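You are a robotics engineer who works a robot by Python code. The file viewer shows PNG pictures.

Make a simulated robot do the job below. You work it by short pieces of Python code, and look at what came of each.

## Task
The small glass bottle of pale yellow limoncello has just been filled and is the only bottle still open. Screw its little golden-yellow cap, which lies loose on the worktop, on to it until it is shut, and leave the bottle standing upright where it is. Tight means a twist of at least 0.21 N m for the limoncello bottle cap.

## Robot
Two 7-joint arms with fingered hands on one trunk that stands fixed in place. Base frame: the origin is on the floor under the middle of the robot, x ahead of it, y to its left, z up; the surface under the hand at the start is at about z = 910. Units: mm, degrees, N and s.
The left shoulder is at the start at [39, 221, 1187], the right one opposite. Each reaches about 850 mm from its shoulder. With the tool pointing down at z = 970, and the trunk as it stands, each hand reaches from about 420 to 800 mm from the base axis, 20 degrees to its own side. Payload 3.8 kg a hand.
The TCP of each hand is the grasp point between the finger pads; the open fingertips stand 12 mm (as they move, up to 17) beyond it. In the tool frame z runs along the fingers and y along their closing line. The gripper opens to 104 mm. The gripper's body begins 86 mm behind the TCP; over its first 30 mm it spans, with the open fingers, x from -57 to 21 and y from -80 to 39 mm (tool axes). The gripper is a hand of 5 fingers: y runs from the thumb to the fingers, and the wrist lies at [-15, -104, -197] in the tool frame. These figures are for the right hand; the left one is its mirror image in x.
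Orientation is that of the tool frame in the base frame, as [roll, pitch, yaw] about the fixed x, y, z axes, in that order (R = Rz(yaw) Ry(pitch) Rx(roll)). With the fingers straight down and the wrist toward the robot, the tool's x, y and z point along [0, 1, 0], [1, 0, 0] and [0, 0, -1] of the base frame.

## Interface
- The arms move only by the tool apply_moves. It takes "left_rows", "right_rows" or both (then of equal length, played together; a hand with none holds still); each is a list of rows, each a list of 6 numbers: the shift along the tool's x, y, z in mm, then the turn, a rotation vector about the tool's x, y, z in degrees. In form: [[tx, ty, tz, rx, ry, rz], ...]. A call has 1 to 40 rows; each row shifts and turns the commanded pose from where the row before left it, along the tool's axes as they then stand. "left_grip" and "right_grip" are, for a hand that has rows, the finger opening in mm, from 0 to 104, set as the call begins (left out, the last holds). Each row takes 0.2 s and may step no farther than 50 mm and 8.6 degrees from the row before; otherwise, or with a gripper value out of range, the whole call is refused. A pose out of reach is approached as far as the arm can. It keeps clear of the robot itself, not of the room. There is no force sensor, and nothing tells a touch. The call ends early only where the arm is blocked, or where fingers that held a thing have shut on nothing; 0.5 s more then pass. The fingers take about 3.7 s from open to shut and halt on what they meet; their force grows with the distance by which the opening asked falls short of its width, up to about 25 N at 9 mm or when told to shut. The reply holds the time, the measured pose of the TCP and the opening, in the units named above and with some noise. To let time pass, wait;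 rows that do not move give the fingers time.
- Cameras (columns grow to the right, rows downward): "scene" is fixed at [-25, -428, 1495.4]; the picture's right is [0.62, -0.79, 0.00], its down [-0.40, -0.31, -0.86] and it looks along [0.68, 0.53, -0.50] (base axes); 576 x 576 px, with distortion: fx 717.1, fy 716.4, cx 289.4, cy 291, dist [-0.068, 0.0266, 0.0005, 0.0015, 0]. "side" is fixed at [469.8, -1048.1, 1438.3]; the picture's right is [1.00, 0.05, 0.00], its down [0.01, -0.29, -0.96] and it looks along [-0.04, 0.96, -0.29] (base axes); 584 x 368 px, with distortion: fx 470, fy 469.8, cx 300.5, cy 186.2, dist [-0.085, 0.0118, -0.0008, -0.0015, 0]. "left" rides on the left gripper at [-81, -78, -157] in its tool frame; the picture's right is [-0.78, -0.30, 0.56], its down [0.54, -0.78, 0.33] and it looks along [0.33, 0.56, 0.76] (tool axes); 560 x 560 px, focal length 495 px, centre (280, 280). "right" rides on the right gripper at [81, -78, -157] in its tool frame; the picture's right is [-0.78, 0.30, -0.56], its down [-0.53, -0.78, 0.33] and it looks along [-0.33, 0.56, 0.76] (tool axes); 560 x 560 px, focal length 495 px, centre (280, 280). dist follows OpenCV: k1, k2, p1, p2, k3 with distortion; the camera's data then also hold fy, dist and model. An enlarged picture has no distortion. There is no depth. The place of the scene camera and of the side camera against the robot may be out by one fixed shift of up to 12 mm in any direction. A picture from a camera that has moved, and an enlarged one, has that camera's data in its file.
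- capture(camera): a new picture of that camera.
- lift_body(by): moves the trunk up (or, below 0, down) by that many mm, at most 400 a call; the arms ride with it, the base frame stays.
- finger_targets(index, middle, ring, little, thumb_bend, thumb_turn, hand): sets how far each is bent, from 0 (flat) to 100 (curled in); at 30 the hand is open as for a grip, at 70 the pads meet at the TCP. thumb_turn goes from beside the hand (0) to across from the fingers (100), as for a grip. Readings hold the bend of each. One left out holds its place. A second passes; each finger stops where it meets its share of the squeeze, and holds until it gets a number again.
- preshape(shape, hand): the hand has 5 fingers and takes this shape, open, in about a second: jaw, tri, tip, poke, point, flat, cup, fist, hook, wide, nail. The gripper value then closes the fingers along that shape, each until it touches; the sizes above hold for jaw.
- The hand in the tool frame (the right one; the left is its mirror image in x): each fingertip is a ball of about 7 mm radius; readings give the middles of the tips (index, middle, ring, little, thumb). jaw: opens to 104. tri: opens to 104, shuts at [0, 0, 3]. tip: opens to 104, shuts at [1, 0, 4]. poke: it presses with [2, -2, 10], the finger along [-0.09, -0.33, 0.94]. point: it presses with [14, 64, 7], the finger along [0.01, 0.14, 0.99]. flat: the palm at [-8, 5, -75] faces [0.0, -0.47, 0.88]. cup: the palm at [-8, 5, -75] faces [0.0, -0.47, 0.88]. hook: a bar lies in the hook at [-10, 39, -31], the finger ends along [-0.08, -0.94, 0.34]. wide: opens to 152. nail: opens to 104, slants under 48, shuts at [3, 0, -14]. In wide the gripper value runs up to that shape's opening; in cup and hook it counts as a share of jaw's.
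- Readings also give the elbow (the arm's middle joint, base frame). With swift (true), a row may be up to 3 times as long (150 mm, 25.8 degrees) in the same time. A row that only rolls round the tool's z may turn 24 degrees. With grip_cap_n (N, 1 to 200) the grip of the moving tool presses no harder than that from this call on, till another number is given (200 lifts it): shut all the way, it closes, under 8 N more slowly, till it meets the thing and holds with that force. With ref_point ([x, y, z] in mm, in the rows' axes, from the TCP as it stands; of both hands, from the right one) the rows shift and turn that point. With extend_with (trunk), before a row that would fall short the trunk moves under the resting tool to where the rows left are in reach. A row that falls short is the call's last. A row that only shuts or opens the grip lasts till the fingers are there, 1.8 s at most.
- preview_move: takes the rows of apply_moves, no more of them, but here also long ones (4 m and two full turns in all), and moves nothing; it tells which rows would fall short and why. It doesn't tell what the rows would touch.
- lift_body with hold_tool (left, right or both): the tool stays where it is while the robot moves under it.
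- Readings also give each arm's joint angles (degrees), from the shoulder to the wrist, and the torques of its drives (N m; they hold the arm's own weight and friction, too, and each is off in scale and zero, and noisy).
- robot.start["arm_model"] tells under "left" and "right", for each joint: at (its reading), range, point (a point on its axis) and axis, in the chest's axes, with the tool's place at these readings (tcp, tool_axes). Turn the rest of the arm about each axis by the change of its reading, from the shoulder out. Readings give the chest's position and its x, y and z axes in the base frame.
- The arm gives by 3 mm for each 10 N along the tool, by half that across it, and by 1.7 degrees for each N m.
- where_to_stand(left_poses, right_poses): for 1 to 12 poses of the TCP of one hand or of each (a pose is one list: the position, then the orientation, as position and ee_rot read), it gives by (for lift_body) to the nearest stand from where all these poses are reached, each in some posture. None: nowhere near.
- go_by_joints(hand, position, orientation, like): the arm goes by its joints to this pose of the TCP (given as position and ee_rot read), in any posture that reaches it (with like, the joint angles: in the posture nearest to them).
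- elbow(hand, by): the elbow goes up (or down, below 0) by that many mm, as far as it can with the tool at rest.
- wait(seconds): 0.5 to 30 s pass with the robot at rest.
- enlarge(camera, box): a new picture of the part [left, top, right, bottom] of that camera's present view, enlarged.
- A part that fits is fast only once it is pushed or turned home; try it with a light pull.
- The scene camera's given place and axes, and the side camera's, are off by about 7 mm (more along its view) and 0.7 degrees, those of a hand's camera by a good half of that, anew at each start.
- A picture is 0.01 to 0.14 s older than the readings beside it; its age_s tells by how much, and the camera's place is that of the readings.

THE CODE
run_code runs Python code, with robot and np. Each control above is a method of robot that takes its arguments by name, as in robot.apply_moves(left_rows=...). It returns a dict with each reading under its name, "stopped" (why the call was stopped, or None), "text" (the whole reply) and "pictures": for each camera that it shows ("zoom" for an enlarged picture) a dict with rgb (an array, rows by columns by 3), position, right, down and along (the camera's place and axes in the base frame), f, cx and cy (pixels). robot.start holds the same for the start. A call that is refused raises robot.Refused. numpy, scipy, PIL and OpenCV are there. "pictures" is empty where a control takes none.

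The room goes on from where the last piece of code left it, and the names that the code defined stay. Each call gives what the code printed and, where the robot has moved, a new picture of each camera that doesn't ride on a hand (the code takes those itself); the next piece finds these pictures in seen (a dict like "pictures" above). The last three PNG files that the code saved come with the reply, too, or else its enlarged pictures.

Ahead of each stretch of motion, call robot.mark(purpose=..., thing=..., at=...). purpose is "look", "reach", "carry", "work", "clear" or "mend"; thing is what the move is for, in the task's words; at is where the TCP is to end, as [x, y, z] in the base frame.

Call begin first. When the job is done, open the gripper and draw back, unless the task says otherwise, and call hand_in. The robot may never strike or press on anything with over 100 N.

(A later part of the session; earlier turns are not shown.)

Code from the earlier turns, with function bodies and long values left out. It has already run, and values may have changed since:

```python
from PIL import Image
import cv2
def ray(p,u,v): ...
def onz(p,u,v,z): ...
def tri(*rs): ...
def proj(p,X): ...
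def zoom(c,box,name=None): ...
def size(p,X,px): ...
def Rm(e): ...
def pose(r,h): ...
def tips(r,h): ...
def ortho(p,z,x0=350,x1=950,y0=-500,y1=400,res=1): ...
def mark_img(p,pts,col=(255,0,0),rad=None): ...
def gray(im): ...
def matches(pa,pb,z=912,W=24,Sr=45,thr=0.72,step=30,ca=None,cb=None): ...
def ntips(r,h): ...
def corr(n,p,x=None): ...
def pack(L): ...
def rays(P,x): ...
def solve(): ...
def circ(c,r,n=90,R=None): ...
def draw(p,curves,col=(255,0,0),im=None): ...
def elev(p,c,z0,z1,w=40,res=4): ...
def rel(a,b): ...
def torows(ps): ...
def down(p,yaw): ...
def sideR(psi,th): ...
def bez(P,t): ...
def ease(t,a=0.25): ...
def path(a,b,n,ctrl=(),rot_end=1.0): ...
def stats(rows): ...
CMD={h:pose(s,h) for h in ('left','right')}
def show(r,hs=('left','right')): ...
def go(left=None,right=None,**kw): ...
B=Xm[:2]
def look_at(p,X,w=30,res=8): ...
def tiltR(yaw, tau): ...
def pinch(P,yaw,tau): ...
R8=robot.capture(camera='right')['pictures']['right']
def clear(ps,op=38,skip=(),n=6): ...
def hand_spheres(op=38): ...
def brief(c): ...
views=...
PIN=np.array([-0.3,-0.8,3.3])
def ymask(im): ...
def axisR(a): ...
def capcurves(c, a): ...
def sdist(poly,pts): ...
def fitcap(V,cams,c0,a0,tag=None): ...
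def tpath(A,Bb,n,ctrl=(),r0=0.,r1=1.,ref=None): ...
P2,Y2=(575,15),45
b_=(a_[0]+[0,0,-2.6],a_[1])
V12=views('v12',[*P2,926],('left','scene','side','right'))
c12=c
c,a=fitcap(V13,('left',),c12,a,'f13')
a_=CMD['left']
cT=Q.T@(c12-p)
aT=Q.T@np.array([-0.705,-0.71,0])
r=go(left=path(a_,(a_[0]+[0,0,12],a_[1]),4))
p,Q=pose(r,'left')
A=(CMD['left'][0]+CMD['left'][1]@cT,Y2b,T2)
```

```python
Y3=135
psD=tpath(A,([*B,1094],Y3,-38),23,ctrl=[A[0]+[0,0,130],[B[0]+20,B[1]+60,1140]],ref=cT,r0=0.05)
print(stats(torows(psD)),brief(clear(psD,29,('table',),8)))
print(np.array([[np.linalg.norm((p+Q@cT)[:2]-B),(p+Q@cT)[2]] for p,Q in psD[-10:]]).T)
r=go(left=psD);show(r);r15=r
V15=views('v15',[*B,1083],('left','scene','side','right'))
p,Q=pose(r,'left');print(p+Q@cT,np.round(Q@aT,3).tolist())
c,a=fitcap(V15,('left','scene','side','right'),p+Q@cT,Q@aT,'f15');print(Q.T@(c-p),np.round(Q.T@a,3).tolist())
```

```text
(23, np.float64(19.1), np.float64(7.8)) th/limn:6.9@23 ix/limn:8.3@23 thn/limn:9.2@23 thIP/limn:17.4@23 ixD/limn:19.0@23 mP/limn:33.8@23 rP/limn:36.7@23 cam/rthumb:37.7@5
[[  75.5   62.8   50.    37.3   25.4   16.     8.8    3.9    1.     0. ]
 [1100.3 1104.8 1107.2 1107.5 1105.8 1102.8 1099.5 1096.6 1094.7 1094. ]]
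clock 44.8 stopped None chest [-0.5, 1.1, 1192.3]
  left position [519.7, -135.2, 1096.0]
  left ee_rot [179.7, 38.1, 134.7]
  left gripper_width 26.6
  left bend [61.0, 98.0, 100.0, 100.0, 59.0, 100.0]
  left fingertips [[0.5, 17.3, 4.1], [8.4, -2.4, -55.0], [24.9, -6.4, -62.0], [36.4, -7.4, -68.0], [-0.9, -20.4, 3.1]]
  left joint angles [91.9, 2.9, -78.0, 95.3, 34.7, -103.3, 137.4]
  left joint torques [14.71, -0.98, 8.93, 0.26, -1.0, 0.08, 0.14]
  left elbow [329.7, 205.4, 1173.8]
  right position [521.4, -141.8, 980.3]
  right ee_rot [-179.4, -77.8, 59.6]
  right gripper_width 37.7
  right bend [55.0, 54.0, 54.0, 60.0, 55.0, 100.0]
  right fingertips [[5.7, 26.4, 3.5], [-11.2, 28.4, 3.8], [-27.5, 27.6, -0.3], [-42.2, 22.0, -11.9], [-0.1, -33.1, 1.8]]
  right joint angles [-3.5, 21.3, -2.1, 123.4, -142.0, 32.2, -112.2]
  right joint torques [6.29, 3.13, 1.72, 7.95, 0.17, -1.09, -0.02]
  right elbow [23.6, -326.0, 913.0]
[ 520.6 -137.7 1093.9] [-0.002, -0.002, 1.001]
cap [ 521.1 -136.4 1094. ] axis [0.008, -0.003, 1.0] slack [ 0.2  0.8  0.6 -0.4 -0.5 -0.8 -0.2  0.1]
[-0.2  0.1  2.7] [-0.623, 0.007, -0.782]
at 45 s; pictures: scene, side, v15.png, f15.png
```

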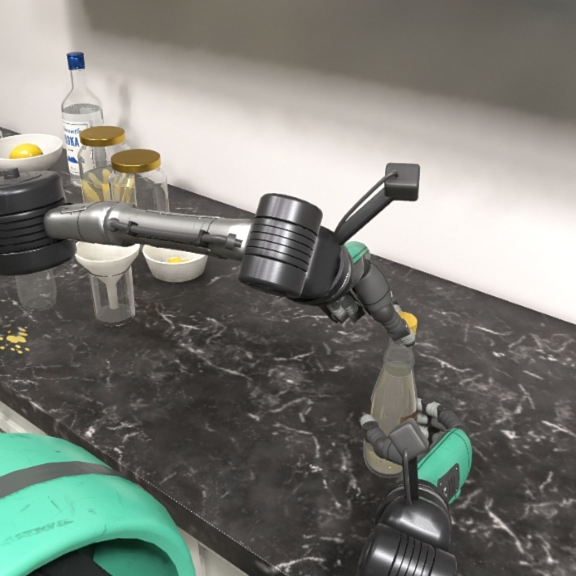

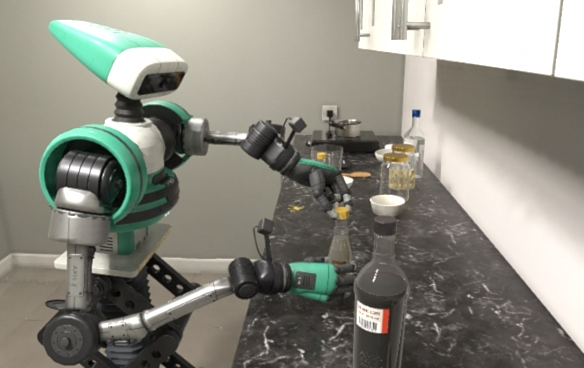

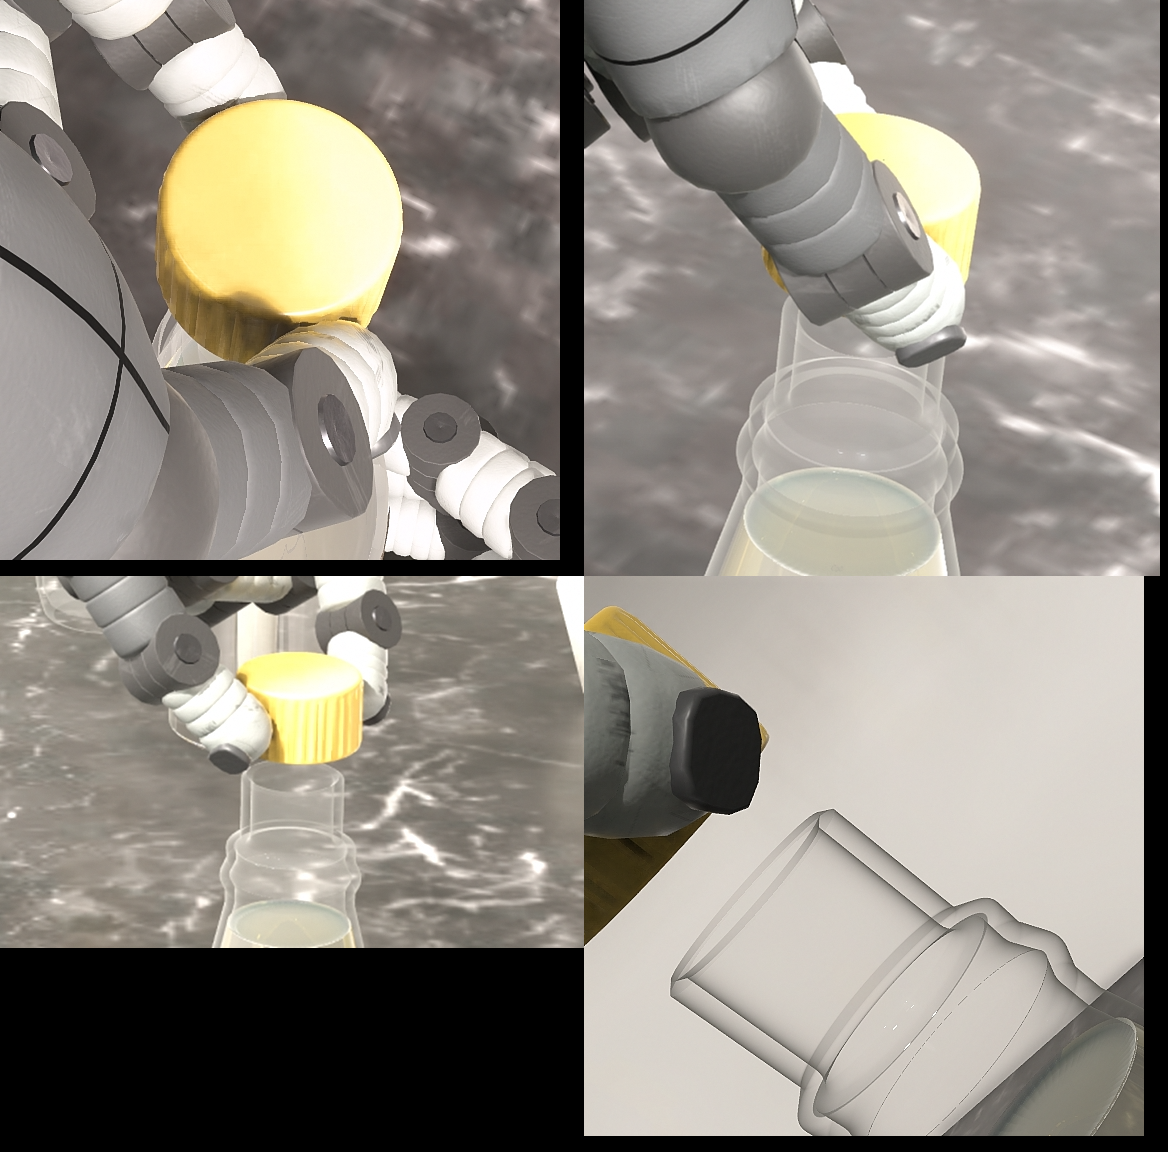

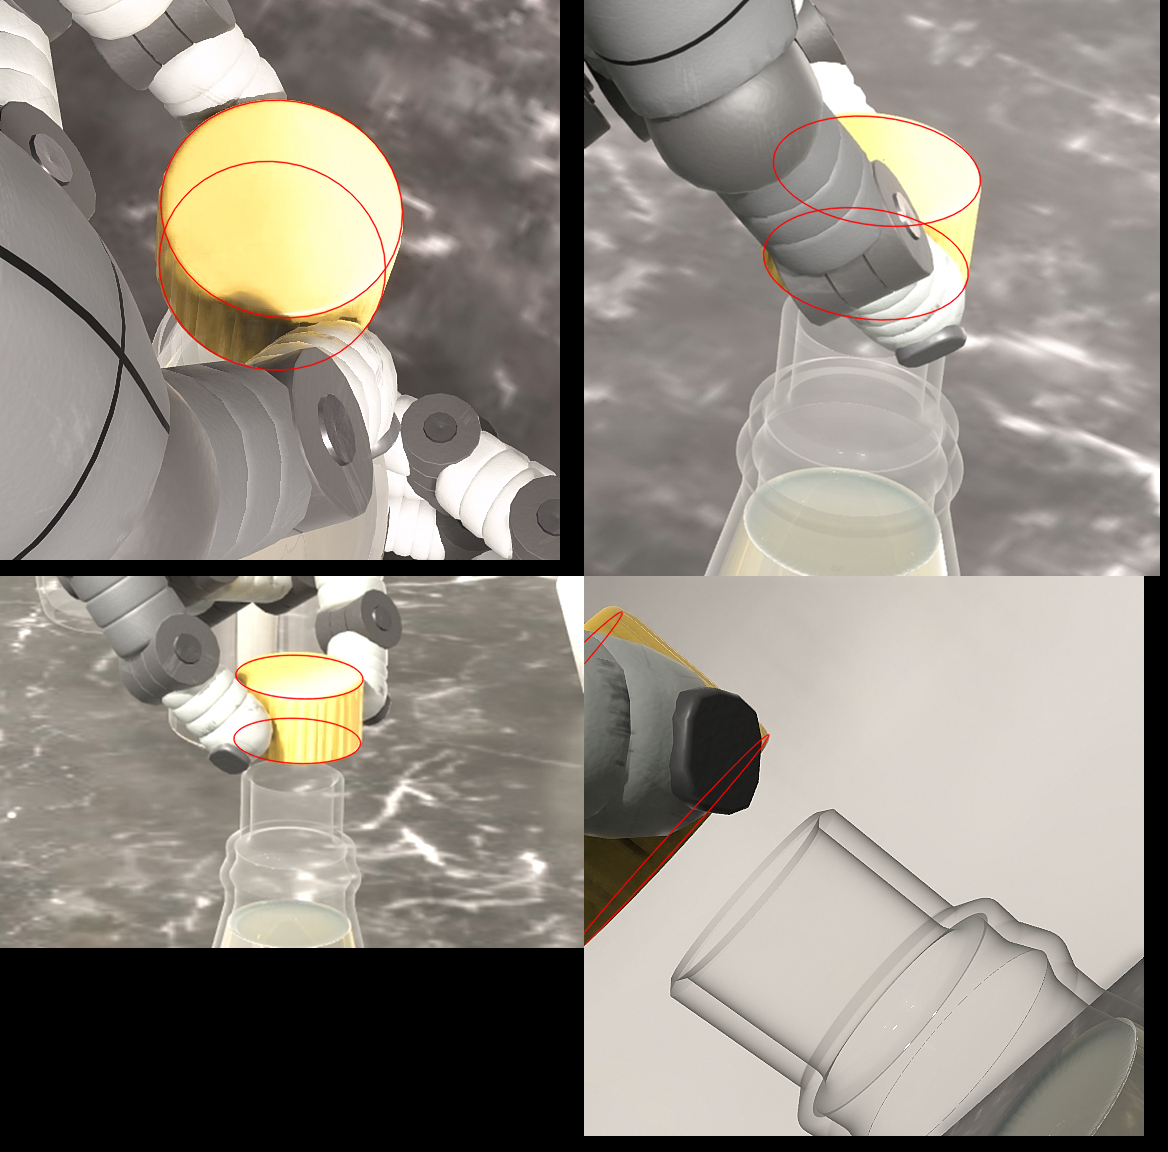

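```python
def lat(p,u,v):
    o,d=ray(p,u,v);h=d[:2]/np.linalg.norm(d[:2]);n=np.array([h[1],-h[0]])
    t=(B-o[:2])@h/np.linalg.norm(d[:2]);X=o+t*d
    return round(float((X[:2]-B)@n),2),round(float(X[2]),1),n.round(2).tolist()
for c_,L in dict(side=[(234,163),(361,167),(242,200),(343.5,202),(241,250),(342,252)],scene=[(180,255),(385,272),(199,320),(359,365)],right=[(185,159),(250,234),(86,416),(366,326),(218,508)]).items():
    print(c_,[lat(V15[c_],*q) for q in L])
E=np.hstack([elev(V15[k],B,1050,1110,22,10) for k in ('side','scene','right')])
for i in range(3):
    for d in (-14.3,-11.5,0,11.5,14.3):
        x=int(i*440+220+d*10);E[::6,x]=(255,0,0)
Image.fromarray(E).save('e15.png')
```

```text
side [(-13.48, 1087.4, [1.0, -0.04]), (15.14, 1087.4, [1.0, -0.07]), (-11.5, 1078.5, [1.0, -0.04]), (11.43, 1078.7, [1.0, -0.06]), (-11.49, 1066.3, [1.0, -0.04]), (11.41, 1066.6, [1.0, -0.06])]
scene [(-14.97, 1087.1, [0.47, -0.88]), (13.45, 1088.3, [0.43, -0.9]), (-11.42, 1076.5, [0.47, -0.89]), (11.46, 1072.2, [0.43, -0.9])]
right [(12.55, 1085.8, [0.44, -0.9]), (10.96, 1077.3, [0.45, -0.89]), (-12.1, 1077.6, [0.57, -0.82]), (11.15, 1063.5, [0.45, -0.89]), (-12.04, 1063.1, [0.57, -0.82])]
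at 45 s; pictures: e15.png
```

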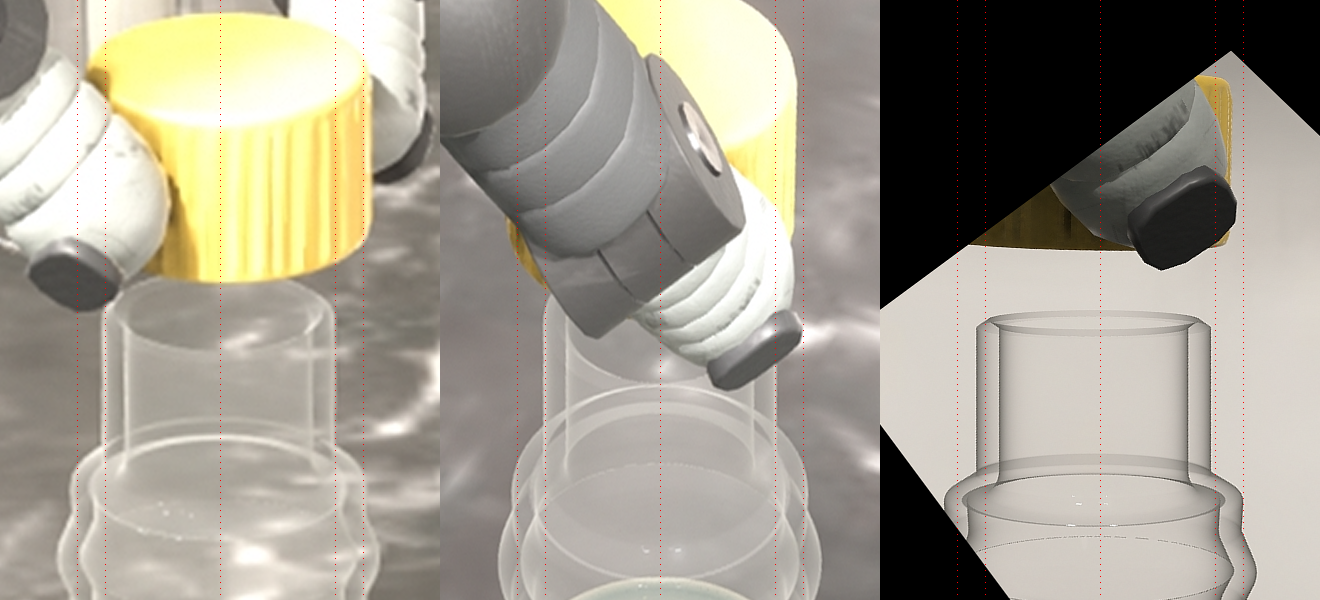

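```python
def neckview(tag):
    V=dict(side=corr('side',zoom('side',[309,199,373,239])),scene=corr('scene',zoom('scene',[362,296,442,376])),right=corr('right',zoom('right',[0,115,190,305])))
    E=np.hstack([elev(V[k],B,1050,1105,24,10) for k in ('side','scene','right')])
    for i in range(3):
        for d in (-14.3,-11.5,0,11.5,14.3):
            x=int(i*480+240+d*10);E[::6,x]=(255,0,0)
    for z in range(1055,1105,5):
        cv2.putText(E,str(z),(962,(1105-z)*10-2),0,0.4,(255,0,0));cv2.line(E,(960,(1105-z)*10),(1010,(1105-z)*10),(255,0,0))
    Image.fromarray(E).save(tag+'.png');V['E']=E;return V
def shift(d,n,**kw):
    a=CMD['left'];return go(left=path(a,(a[0]+np.array(d,float),a[1]),n),**kw)
p15,Q15=pose(r15,'left');cT=Q15.T@(np.array([B[0]+0.92,B[1]+1.36,1094.3])-p15);print(cT)
def capnow(r):
    p,Q=pose(r,'left');return p+Q@cT-[*B,0]
r=shift([-1.1,-1.4,-6.3],3);print(capnow(r),r['left_gripper_width'])
N16=neckview('n16')
```

```text
[-0.6 -0.8  2.7]
[   0.5   -0.2 1088.6] 26.6
at 46 s; pictures: scene, side, n16.png
```

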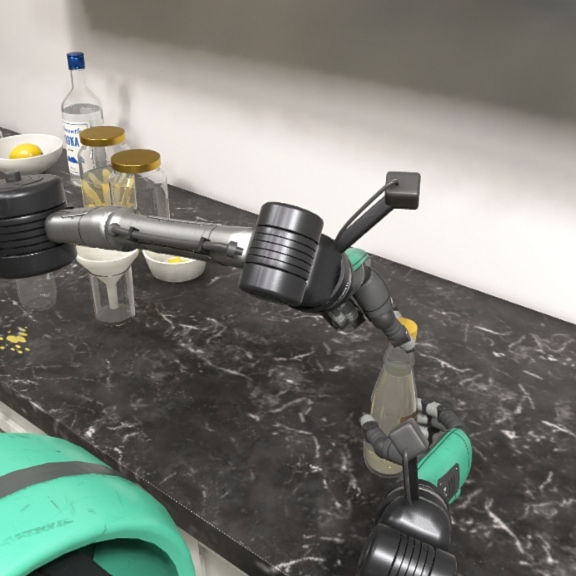

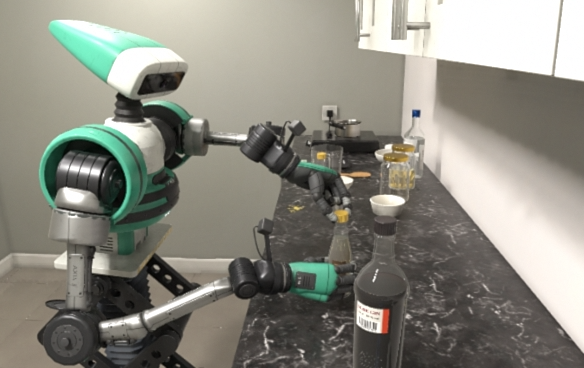

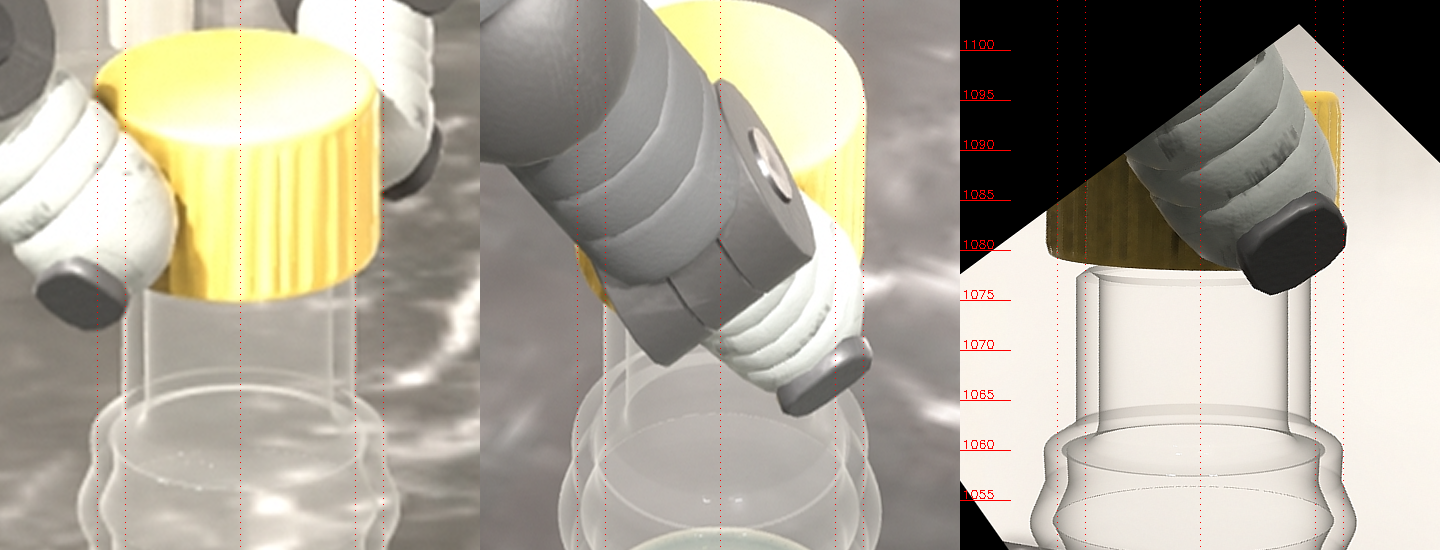

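```python
r=shift([0,0,-10],5);print(capnow(r),r['left_gripper_width'],np.array(rel(CMD['left'],pose(r,'left'))),r['left_joint torques'])
N17=neckview('n17')
```

```text
[  -0.6   -0.7 1079.7] 26.5 [-1.1  0.4 -1.2 -0.2 -0.   0.2] [14.79, -1.67, 8.59, 0.25, -0.94, 0.03, 0.2]
at 47 s; pictures: scene, side, n17.png
```

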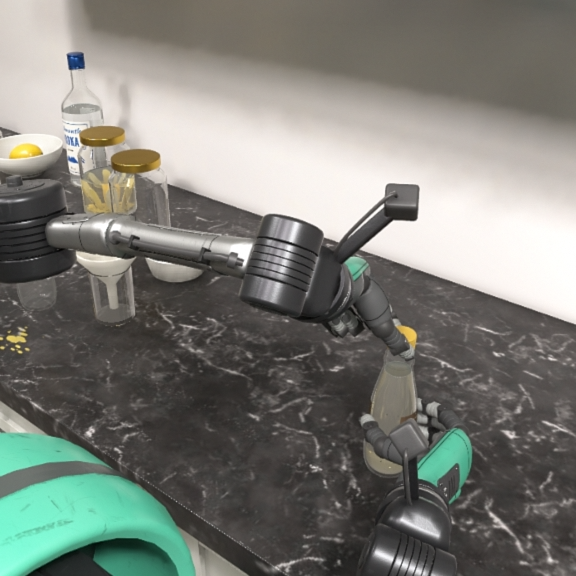

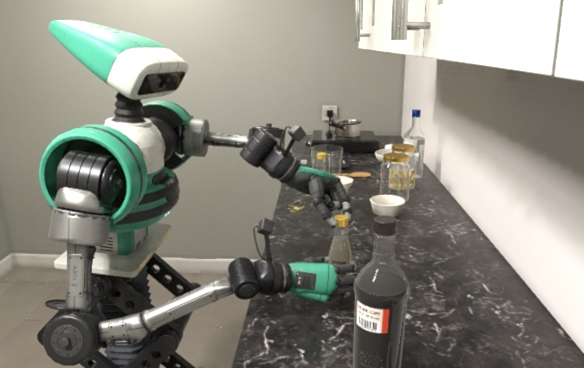

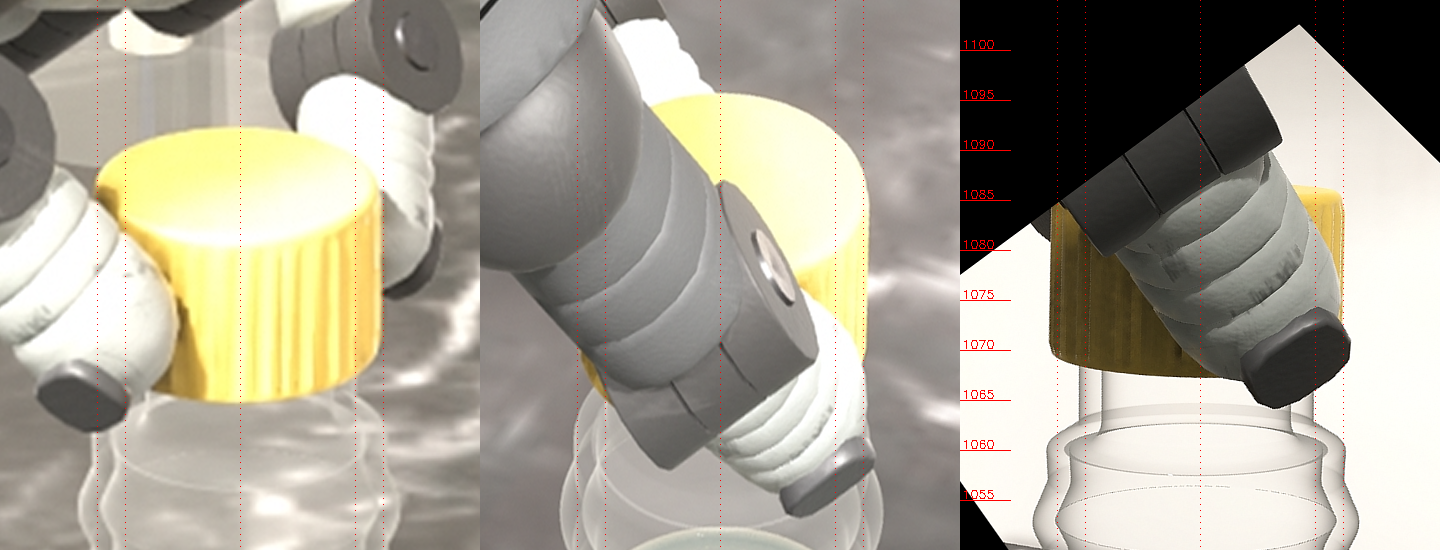

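```python
r=shift([0,0.3,-4.5],3);print(capnow(r),r['left_gripper_width'],np.array(rel(CMD['left'],pose(r,'left'))),r['left_joint torques'])
N18=neckview('n18')
def captop(N):
    m=ymask(N['E'][:,:480]);rows_=np.where(m[:,225:255].mean(1)>0.5)[0];return (1105-rows_.min()/10).round(1),(1105-rows_.max()/10).round(1)
print([captop(N) for N in (N16,N17,N18)])
```

```text
[  -0.9   -0.  1076.5] 26.5 [-1.5  0.5 -2.5 -0.1 -0.1  0.2] [12.98, -0.32, 7.07, 0.51, -0.35, -0.14, 0.06]
[(np.float64(1102.2), np.float64(1074.9)), (np.float64(1092.3), np.float64(1064.8)), (np.float64(1090.9), np.float64(1063.8))]
at 48 s; pictures: scene, side, n18.png
```

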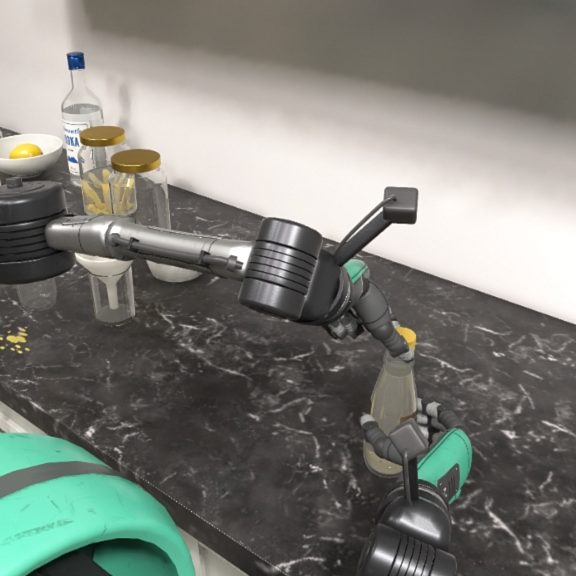

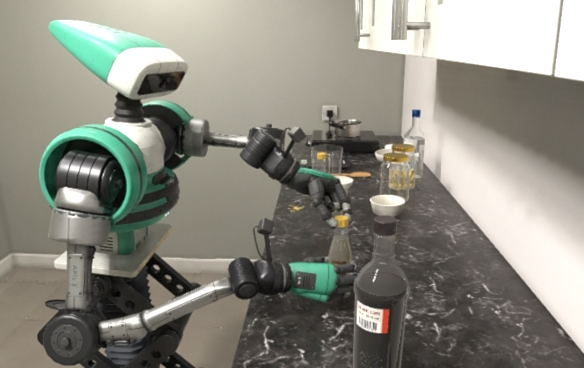

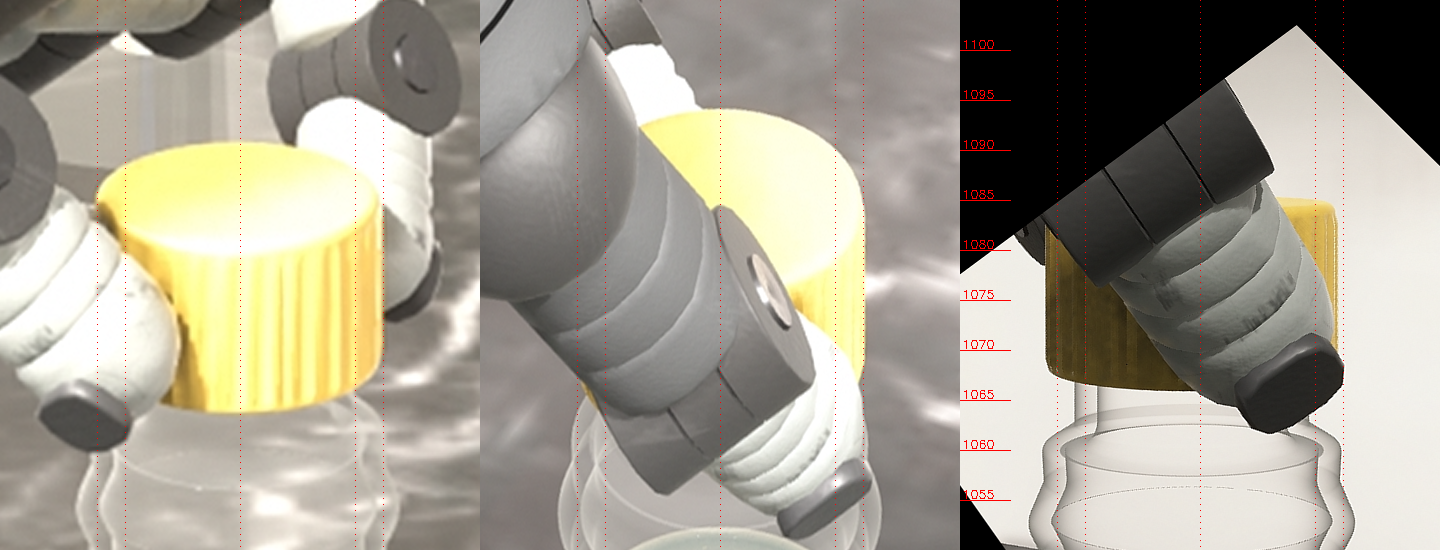

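```python
c0=CMD['left'][0]+CMD['left'][1]@cT;print(c0-[*B,0])
psE=tpath((c0,Y3,-38),([*B,c0[2]-0.3],24,-38),18,ref=cT);print(stats(torows(psE)))
pv=robot.preview_move(left_rows=torows(psE))['text'];print(pv.split('\n')[0])
if pv.startswith('every'):
    robot.mark(purpose='work',thing='limoncello bottle cap',at=[float(v) for v in psE[-1][0]])
    r=go(left=psE,left_grip=20,grip_cap_n=7);show(r);r19=r
    print(capnow(r),np.array(rel(CMD['left'],pose(r,'left'))))
    N19=neckview('n19');print(captop(N19))
    R19=robot.capture(camera='right')['pictures']['right'];Image.fromarray(np.hstack([R8['rgb'],R19['rgb']])).save('r19.png')
```

```text
[  -1.    -0.6 1073.6]
(18, np.float64(0.4), np.float64(8.2))
every row is in reach
clock 51.8 stopped None chest [-2.6, -1.1, 1192.3]
  left position [521.3, -138.6, 1076.9]
  left ee_rot [179.7, 38.3, 24.0]
  left gripper_width 25.2
  left bend [61.0, 100.0, 100.0, 100.0, 60.0, 100.0]
  left fingertips [[0.5, 17.3, 4.1], [8.9, -3.9, -58.8], [24.6, -4.0, -65.4], [36.8, -4.7, -70.7], [0.6, -20.1, 3.0]]
  left joint angles [87.9, -1.4, -60.6, 41.3, 109.1, -81.3, -13.3]
  left joint torques [17.81, -0.57, 4.92, 1.89, 0.18, 0.22, -0.03]
  left elbow [332.2, 189.0, 1162.5]
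  right position [521.3, -141.7, 980.2]
  right ee_rot [-178.5, -77.8, 58.7]
  right gripper_width 37.9
  right bend [55.0, 54.0, 54.0, 60.0, 55.0, 100.0]
  right fingertips [[5.7, 26.4, 3.5], [-11.2, 28.4, 3.8], [-27.2, 28.5, 0.8], [-42.2, 22.0, -11.9], [0.0, -33.2, 3.2]]
  right joint angles [-3.5, 21.1, -2.1, 123.5, -142.2, 32.3, -112.2]
  right joint torques [6.56, 3.44, 1.69, 8.19, 0.25, -1.32, -0.02]
  right elbow [26.1, -325.5, 913.3]
[  -0.7   -0.2 1075.2] [-1.8 -0.1 -1.  -0.3 -0.3 -0. ]
(np.float64(1078.1), np.float64(1062.7))
at 52 s; pictures: scene, side, n19.png, r19.png
```

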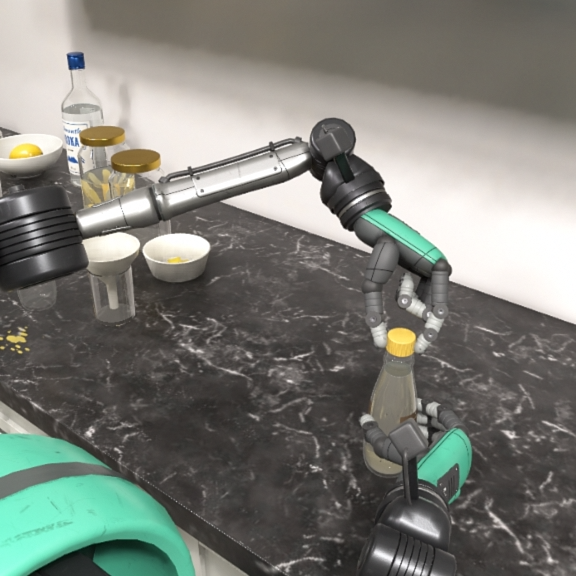

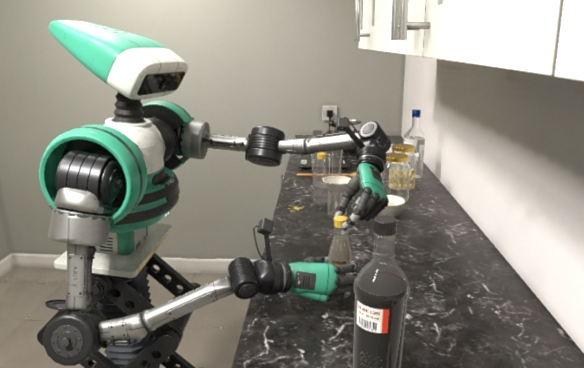

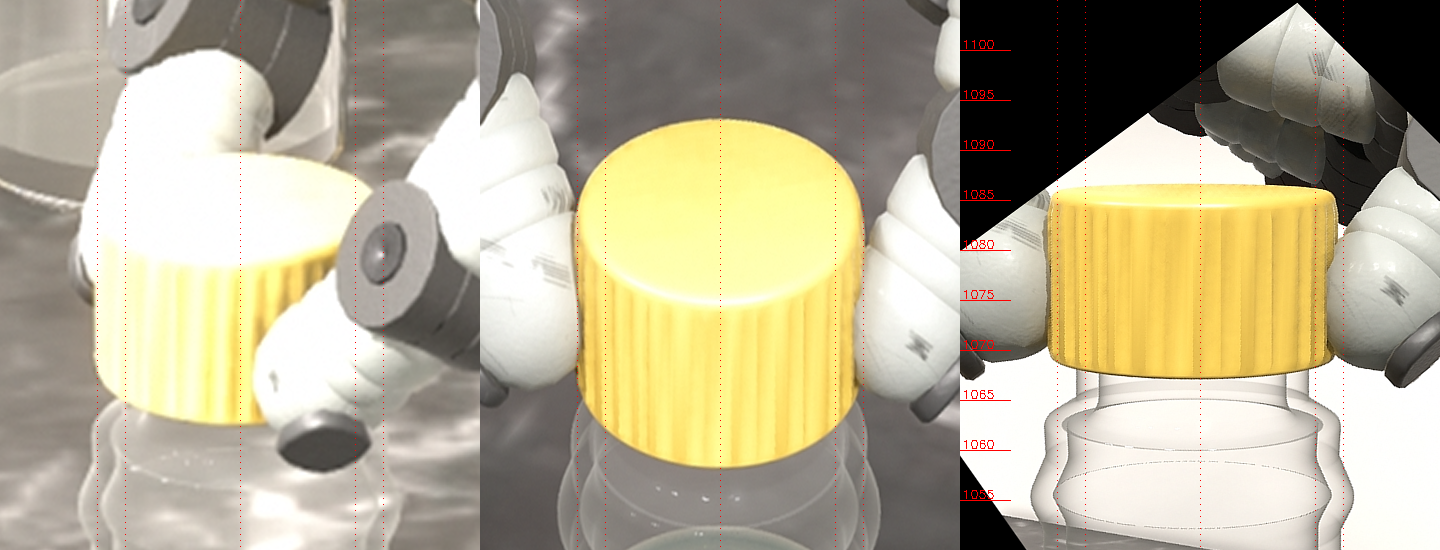

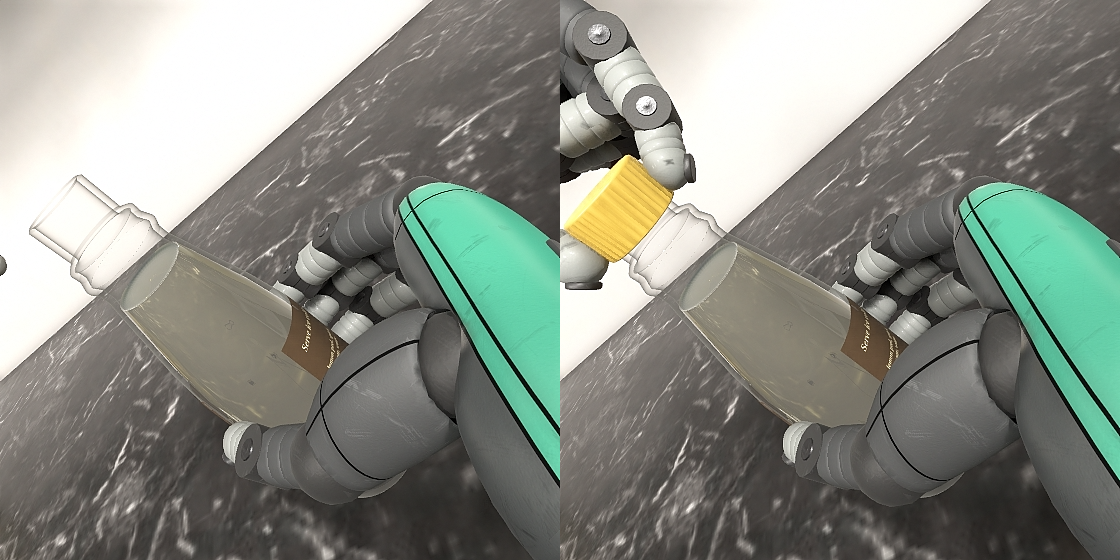

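```python
RP=N16['right']
def neckview(tag):
    V=dict(side=corr('side',zoom('side',[309,199,373,239])),scene=corr('scene',zoom('scene',[362,296,442,376])),right={**RP,'rgb':zoom('right',[0,115,190,305])['rgb']})
    E=np.hstack([elev(V[k],B,1050,1105,24,10) for k in ('side','scene','right')]);V['E0']=E.copy()
    for i in range(3):
        for d in (-14.3,0,14.3):
            x=int(i*480+240+d*10);E[::6,x]=(255,0,0)
    for z in range(1055,1105,5):
        cv2.putText(E,str(z),(962,(1105-z)*10-2),0,0.4,(255,0,0));cv2.line(E,(960,(1105-z)*10),(1010,(1105-z)*10),(255,0,0))
    Image.fromarray(E).save(tag+'.png');V['E']=E;return V
N19=neckview('n19')
TC=np.array([0,-0.8,3.5]);YA,YB=130,-26
a_=CMD['left'];c0=a_[0]+a_[1]@TC
psF=[a_,a_]+tpath((c0,24,-38),([*B,1103],YA,0),19,ref=TC)
rest=tpath(([*B,1076],YA,0),([*B,1074.5],YB,0),15,ref=TC)
print(stats(torows(psF)),brief(clear(psF+rest,60,('limn',),4)))
pv=robot.preview_move(left_rows=torows(psF+rest))['text'];print(pv.split('\n')[0])
if pv.startswith('every'):
    robot.mark(purpose='reach',thing='limoncello bottle cap',at=[float(B[0]),float(B[1]),1079.5])
    r=go(left=psF,left_grip=100);print(r['left_position'],r['left_ee_rot'])
    if not r['stopped']:
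        r=robot.preshape(shape='tri',hand='left');show(r,['left']);r20=r
        print(np.array(rel(CMD['left'],pose(r,'left'))))
    N20=neckview('n20')
```

```text
(21, np.float64(2.2), np.float64(7.9)) th/lim:45.2@0 ix/lim:46.2@2 thn/lim:46.4@0 thIP/lim:54.3@0
every row is in reach
[521.4, -136.6, 1106.6] [-179.8, 0.0, 129.8]
clock 59.5 stopped None chest [-1.0, 0.3, 1191.4]
  left position [521.4, -136.7, 1106.7]
  left ee_rot [-179.8, 0.0, 129.8]
  left gripper_width 96.4
  left bend [30.0, 35.0, 95.0, 96.0, 33.0, 98.0]
  left fingertips [[-8.9, 59.0, 2.9], [9.0, 52.7, 4.1], [24.6, -7.4, -55.3], [35.7, -8.8, -61.9], [-0.5, -59.4, 2.3]]
  left joint angles [112.9, -17.3, -90.8, 52.6, 70.9, -106.2, 103.4]
  left joint torques [15.83, 2.96, 5.95, -2.13, -0.82, -0.19, 0.16]
  left elbow [297.0, 105.8, 1266.1]
[ 0.4  1.7 -0.2  0.2  0.   0.2]
at 60 s; pictures: scene, side, n19.png, n20.png
```

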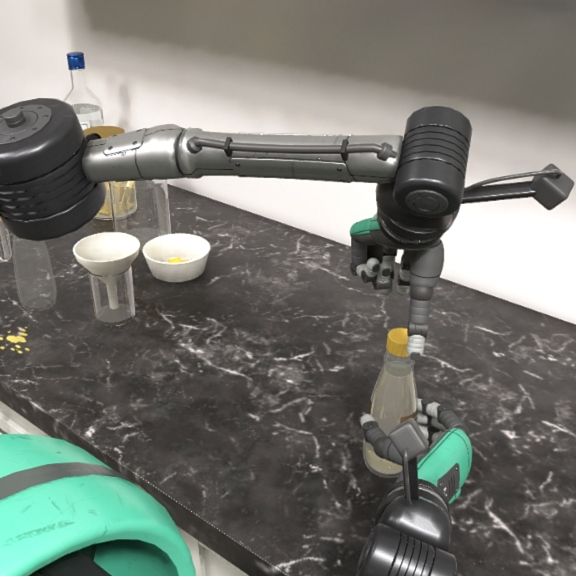

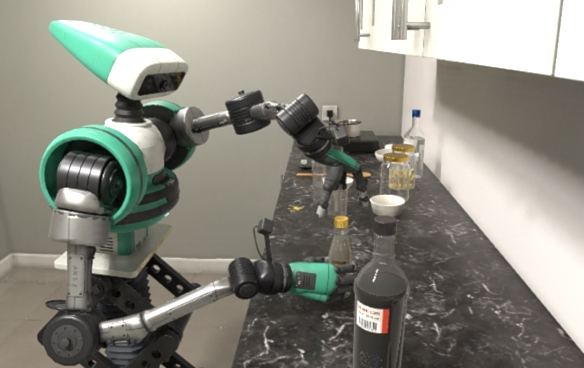

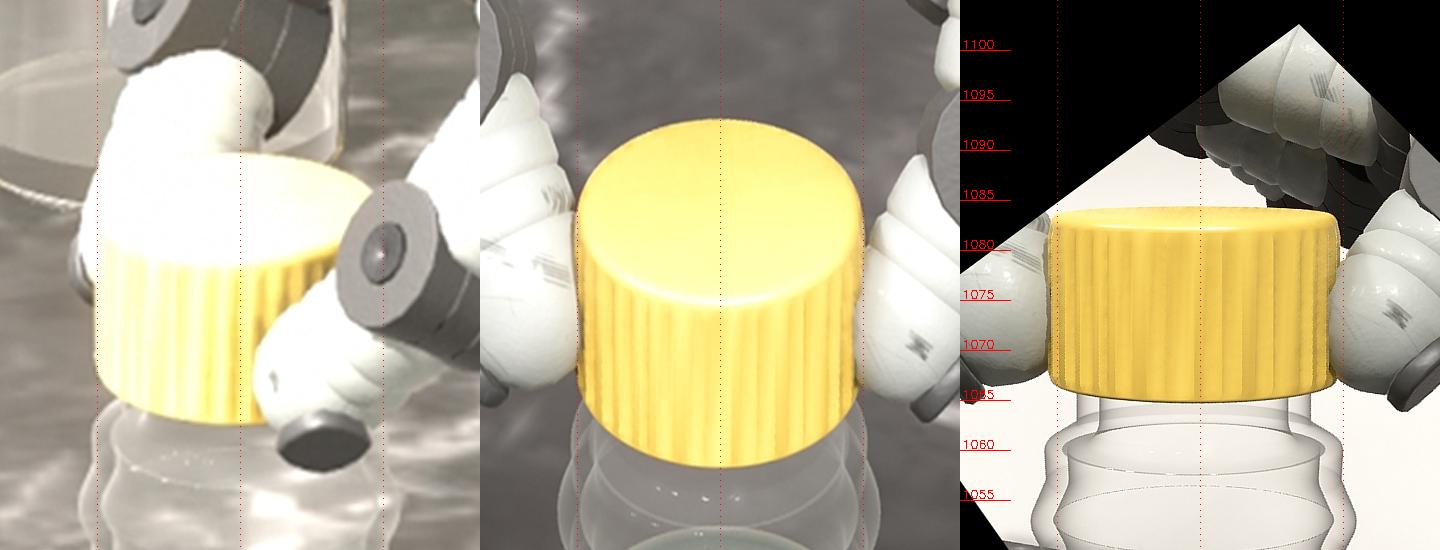

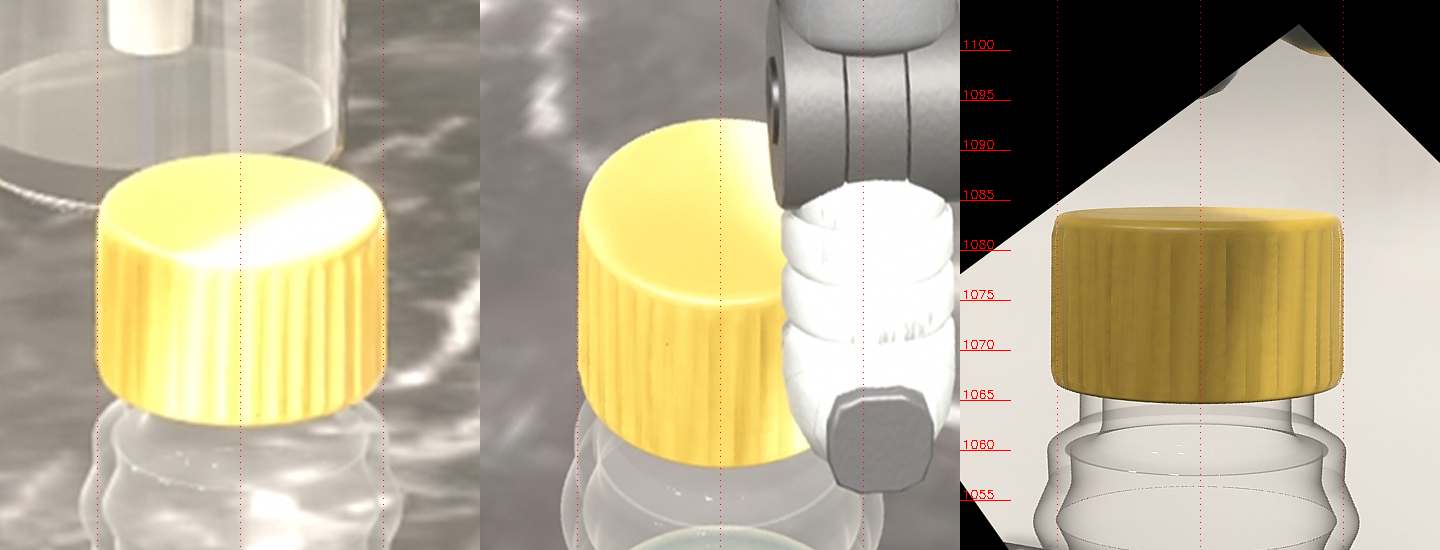

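```python
def tc(r):
    p,Q=pose(r,'left');return p+Q@TC-[*B,0]
def capz(N):
    m=ymask(N['E0'][:,960:]);o=[]
    for x in (130,180,240,300,350):
        k=np.where(m[:,x-4:x+5].mean(1)>0.5)[0];o.append((round(1105-k.min()/10,1),round(1105-k.max()/10,1)) if len(k) else None)
    return [tuple(map(float,q)) if q else None for q in o]
c0=CMD['left'][0]+CMD['left'][1]@TC
c1=np.array([B[0]-0.9,B[1]-0.8,1075.0])
r=go(left=tpath((c0,YA,0),(c1,YA,0),10,ref=TC),left_grip=36,grip_cap_n=14);print(tc(r),r['left_gripper_width'],r['left_fingertips'],r['left_joint torques'])
if np.linalg.norm(tc(r)[:2])<2.5:
    r=robot.apply_moves(left_rows=[[0]*6],left_grip=14);print(tc(r),r['left_gripper_width'],r['left_fingertips'],r['left_joint torques'])
    N21=neckview('n21');L21=zoom('left',[200,270,380,450],'l21.png');print(capz(N20),capz(N21))
```

```text
[   0.5   -0.2 1074.3] 36.0 [[-8.0, 24.3, 4.1], [9.3, 24.7, 4.5], [24.6, -7.4, -55.3], [36.2, -7.3, -62.3], [-0.1, -25.7, 3.4]] [15.35, 1.61, 5.98, -2.07, -0.85, -0.18, 0.08]
[   0.2   -0.5 1074.3] 22.8 [[-8.9, 16.4, 3.4], [8.6, 18.6, 3.6], [25.4, -7.2, -60.5], [36.2, -6.5, -67.5], [0.0, -18.4, 2.8]] [16.22, 2.67, 6.03, -2.54, -0.93, -0.34, 0.15]
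[(1083.2, 1065.6), (1082.9, 1065.0), (1082.9, 1064.8), (1084.2, 1064.9), (1083.9, 1065.6)] [(1084.0, 1065.9), (1084.2, 1065.4), None, None, (1069.0, 1066.0)]
at 67 s; pictures: scene, side, n21.png, l21.png
```

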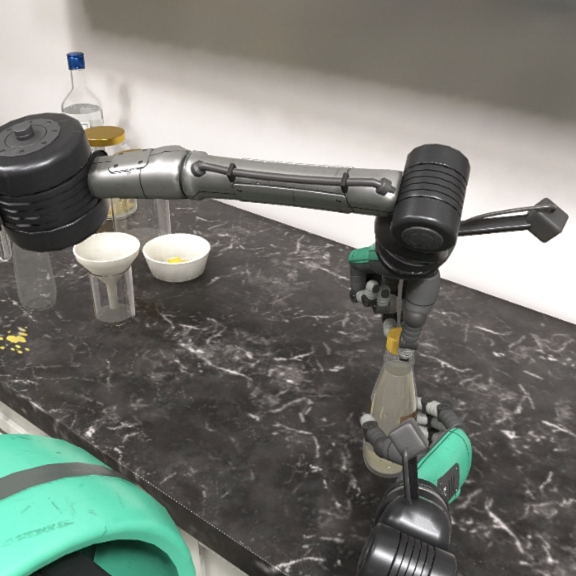

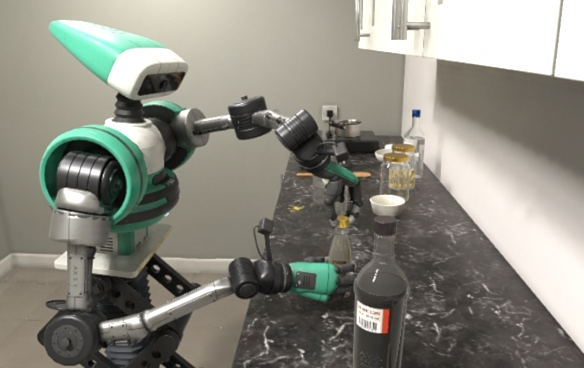

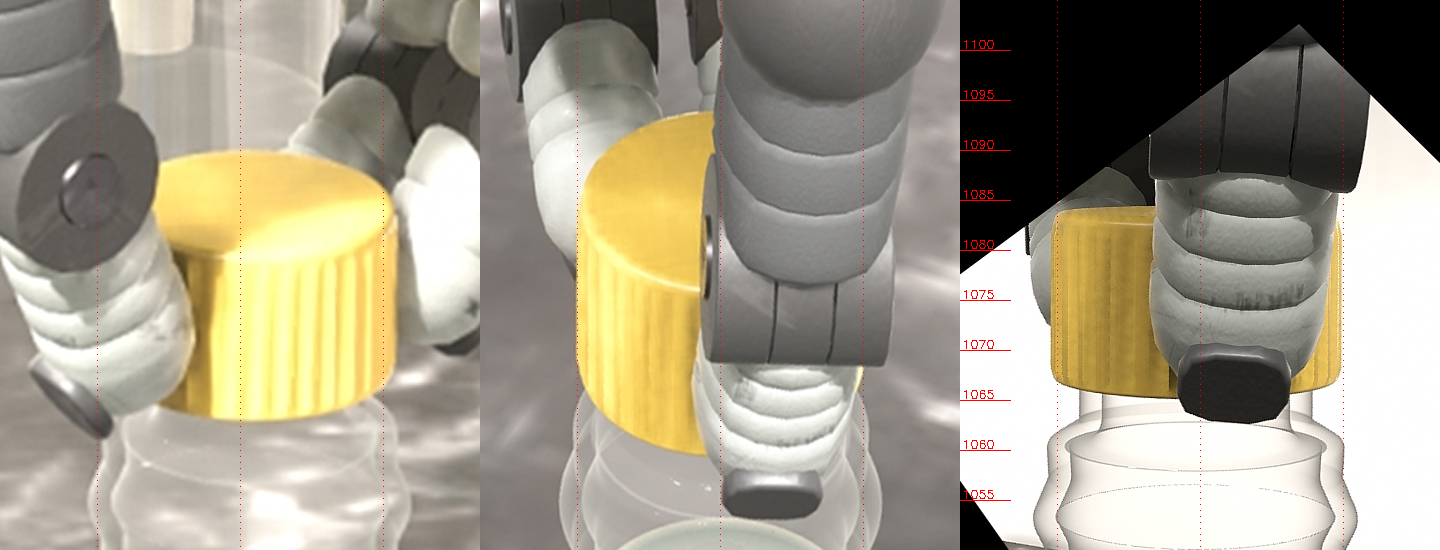

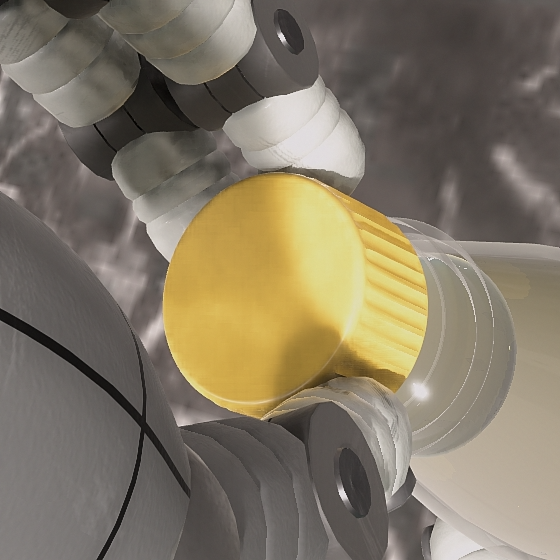

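```python
TC=np.array([0,0.5,3.5])
def stroke(y0,y1,dz,n,**kw):
    c0=CMD['left'][0]+CMD['left'][1]@TC;c1=np.array([*B,c0[2]+dz])
    ps=tpath((c0,y0,0),(c1,y1,0),n,ref=TC)
    pv=robot.preview_move(left_rows=torows(ps))['text']
    assert pv.startswith('every'),pv
    r=go(left=ps,**kw)
    print(r['clock'],tc(r),r['left_ee_rot'],r['left_gripper_width'],np.array(r['left_fingertips'])[[0,1,4]].tolist(),'\n  L',r['left_joint torques'],'R',r['right_joint torques'],'\n  q',r['left_joint angles'],np.round(rel(CMD['left'],pose(r,'left')),2).tolist())
    return r
robot.mark(purpose='work',thing='limoncello bottle cap',at=[float(B[0]),float(B[1]),1077.])
r22=stroke(YA,YB,-1.5,17)
N22=neckview('n22');print(capz(N22));L22=zoom('left',[200,270,380,450],'l22.png')
R22=robot.capture(camera='right')['pictures']['right'];Image.fromarray(np.hstack([R19['rgb'],R22['rgb']])).save('r22.png')
```

```text
71.6 [   1.4    1.7 1073.5] [179.9, 0.0, -26.2] 22.8 [[-8.5, 18.2, 3.7], [8.6, 18.6, 3.6], [-1.3, -18.0, 2.4]] 
  L [20.2, 1.31, 6.72, 0.59, 0.93, 0.2, 0.13] R [4.87, 3.3, 1.74, 7.02, -0.07, -0.47, -0.11] 
  q [100.5, -9.6, -76.6, 32.3, 117.4, -89.5, -71.2] [0.54, -2.11, -0.0, -0.1, -0.0, 0.2]
[(1081.8, 1063.7), (1081.2, 1063.2), None, None, None]
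at 72 s; pictures: scene, side, n22.png, l22.png, r22.png
```

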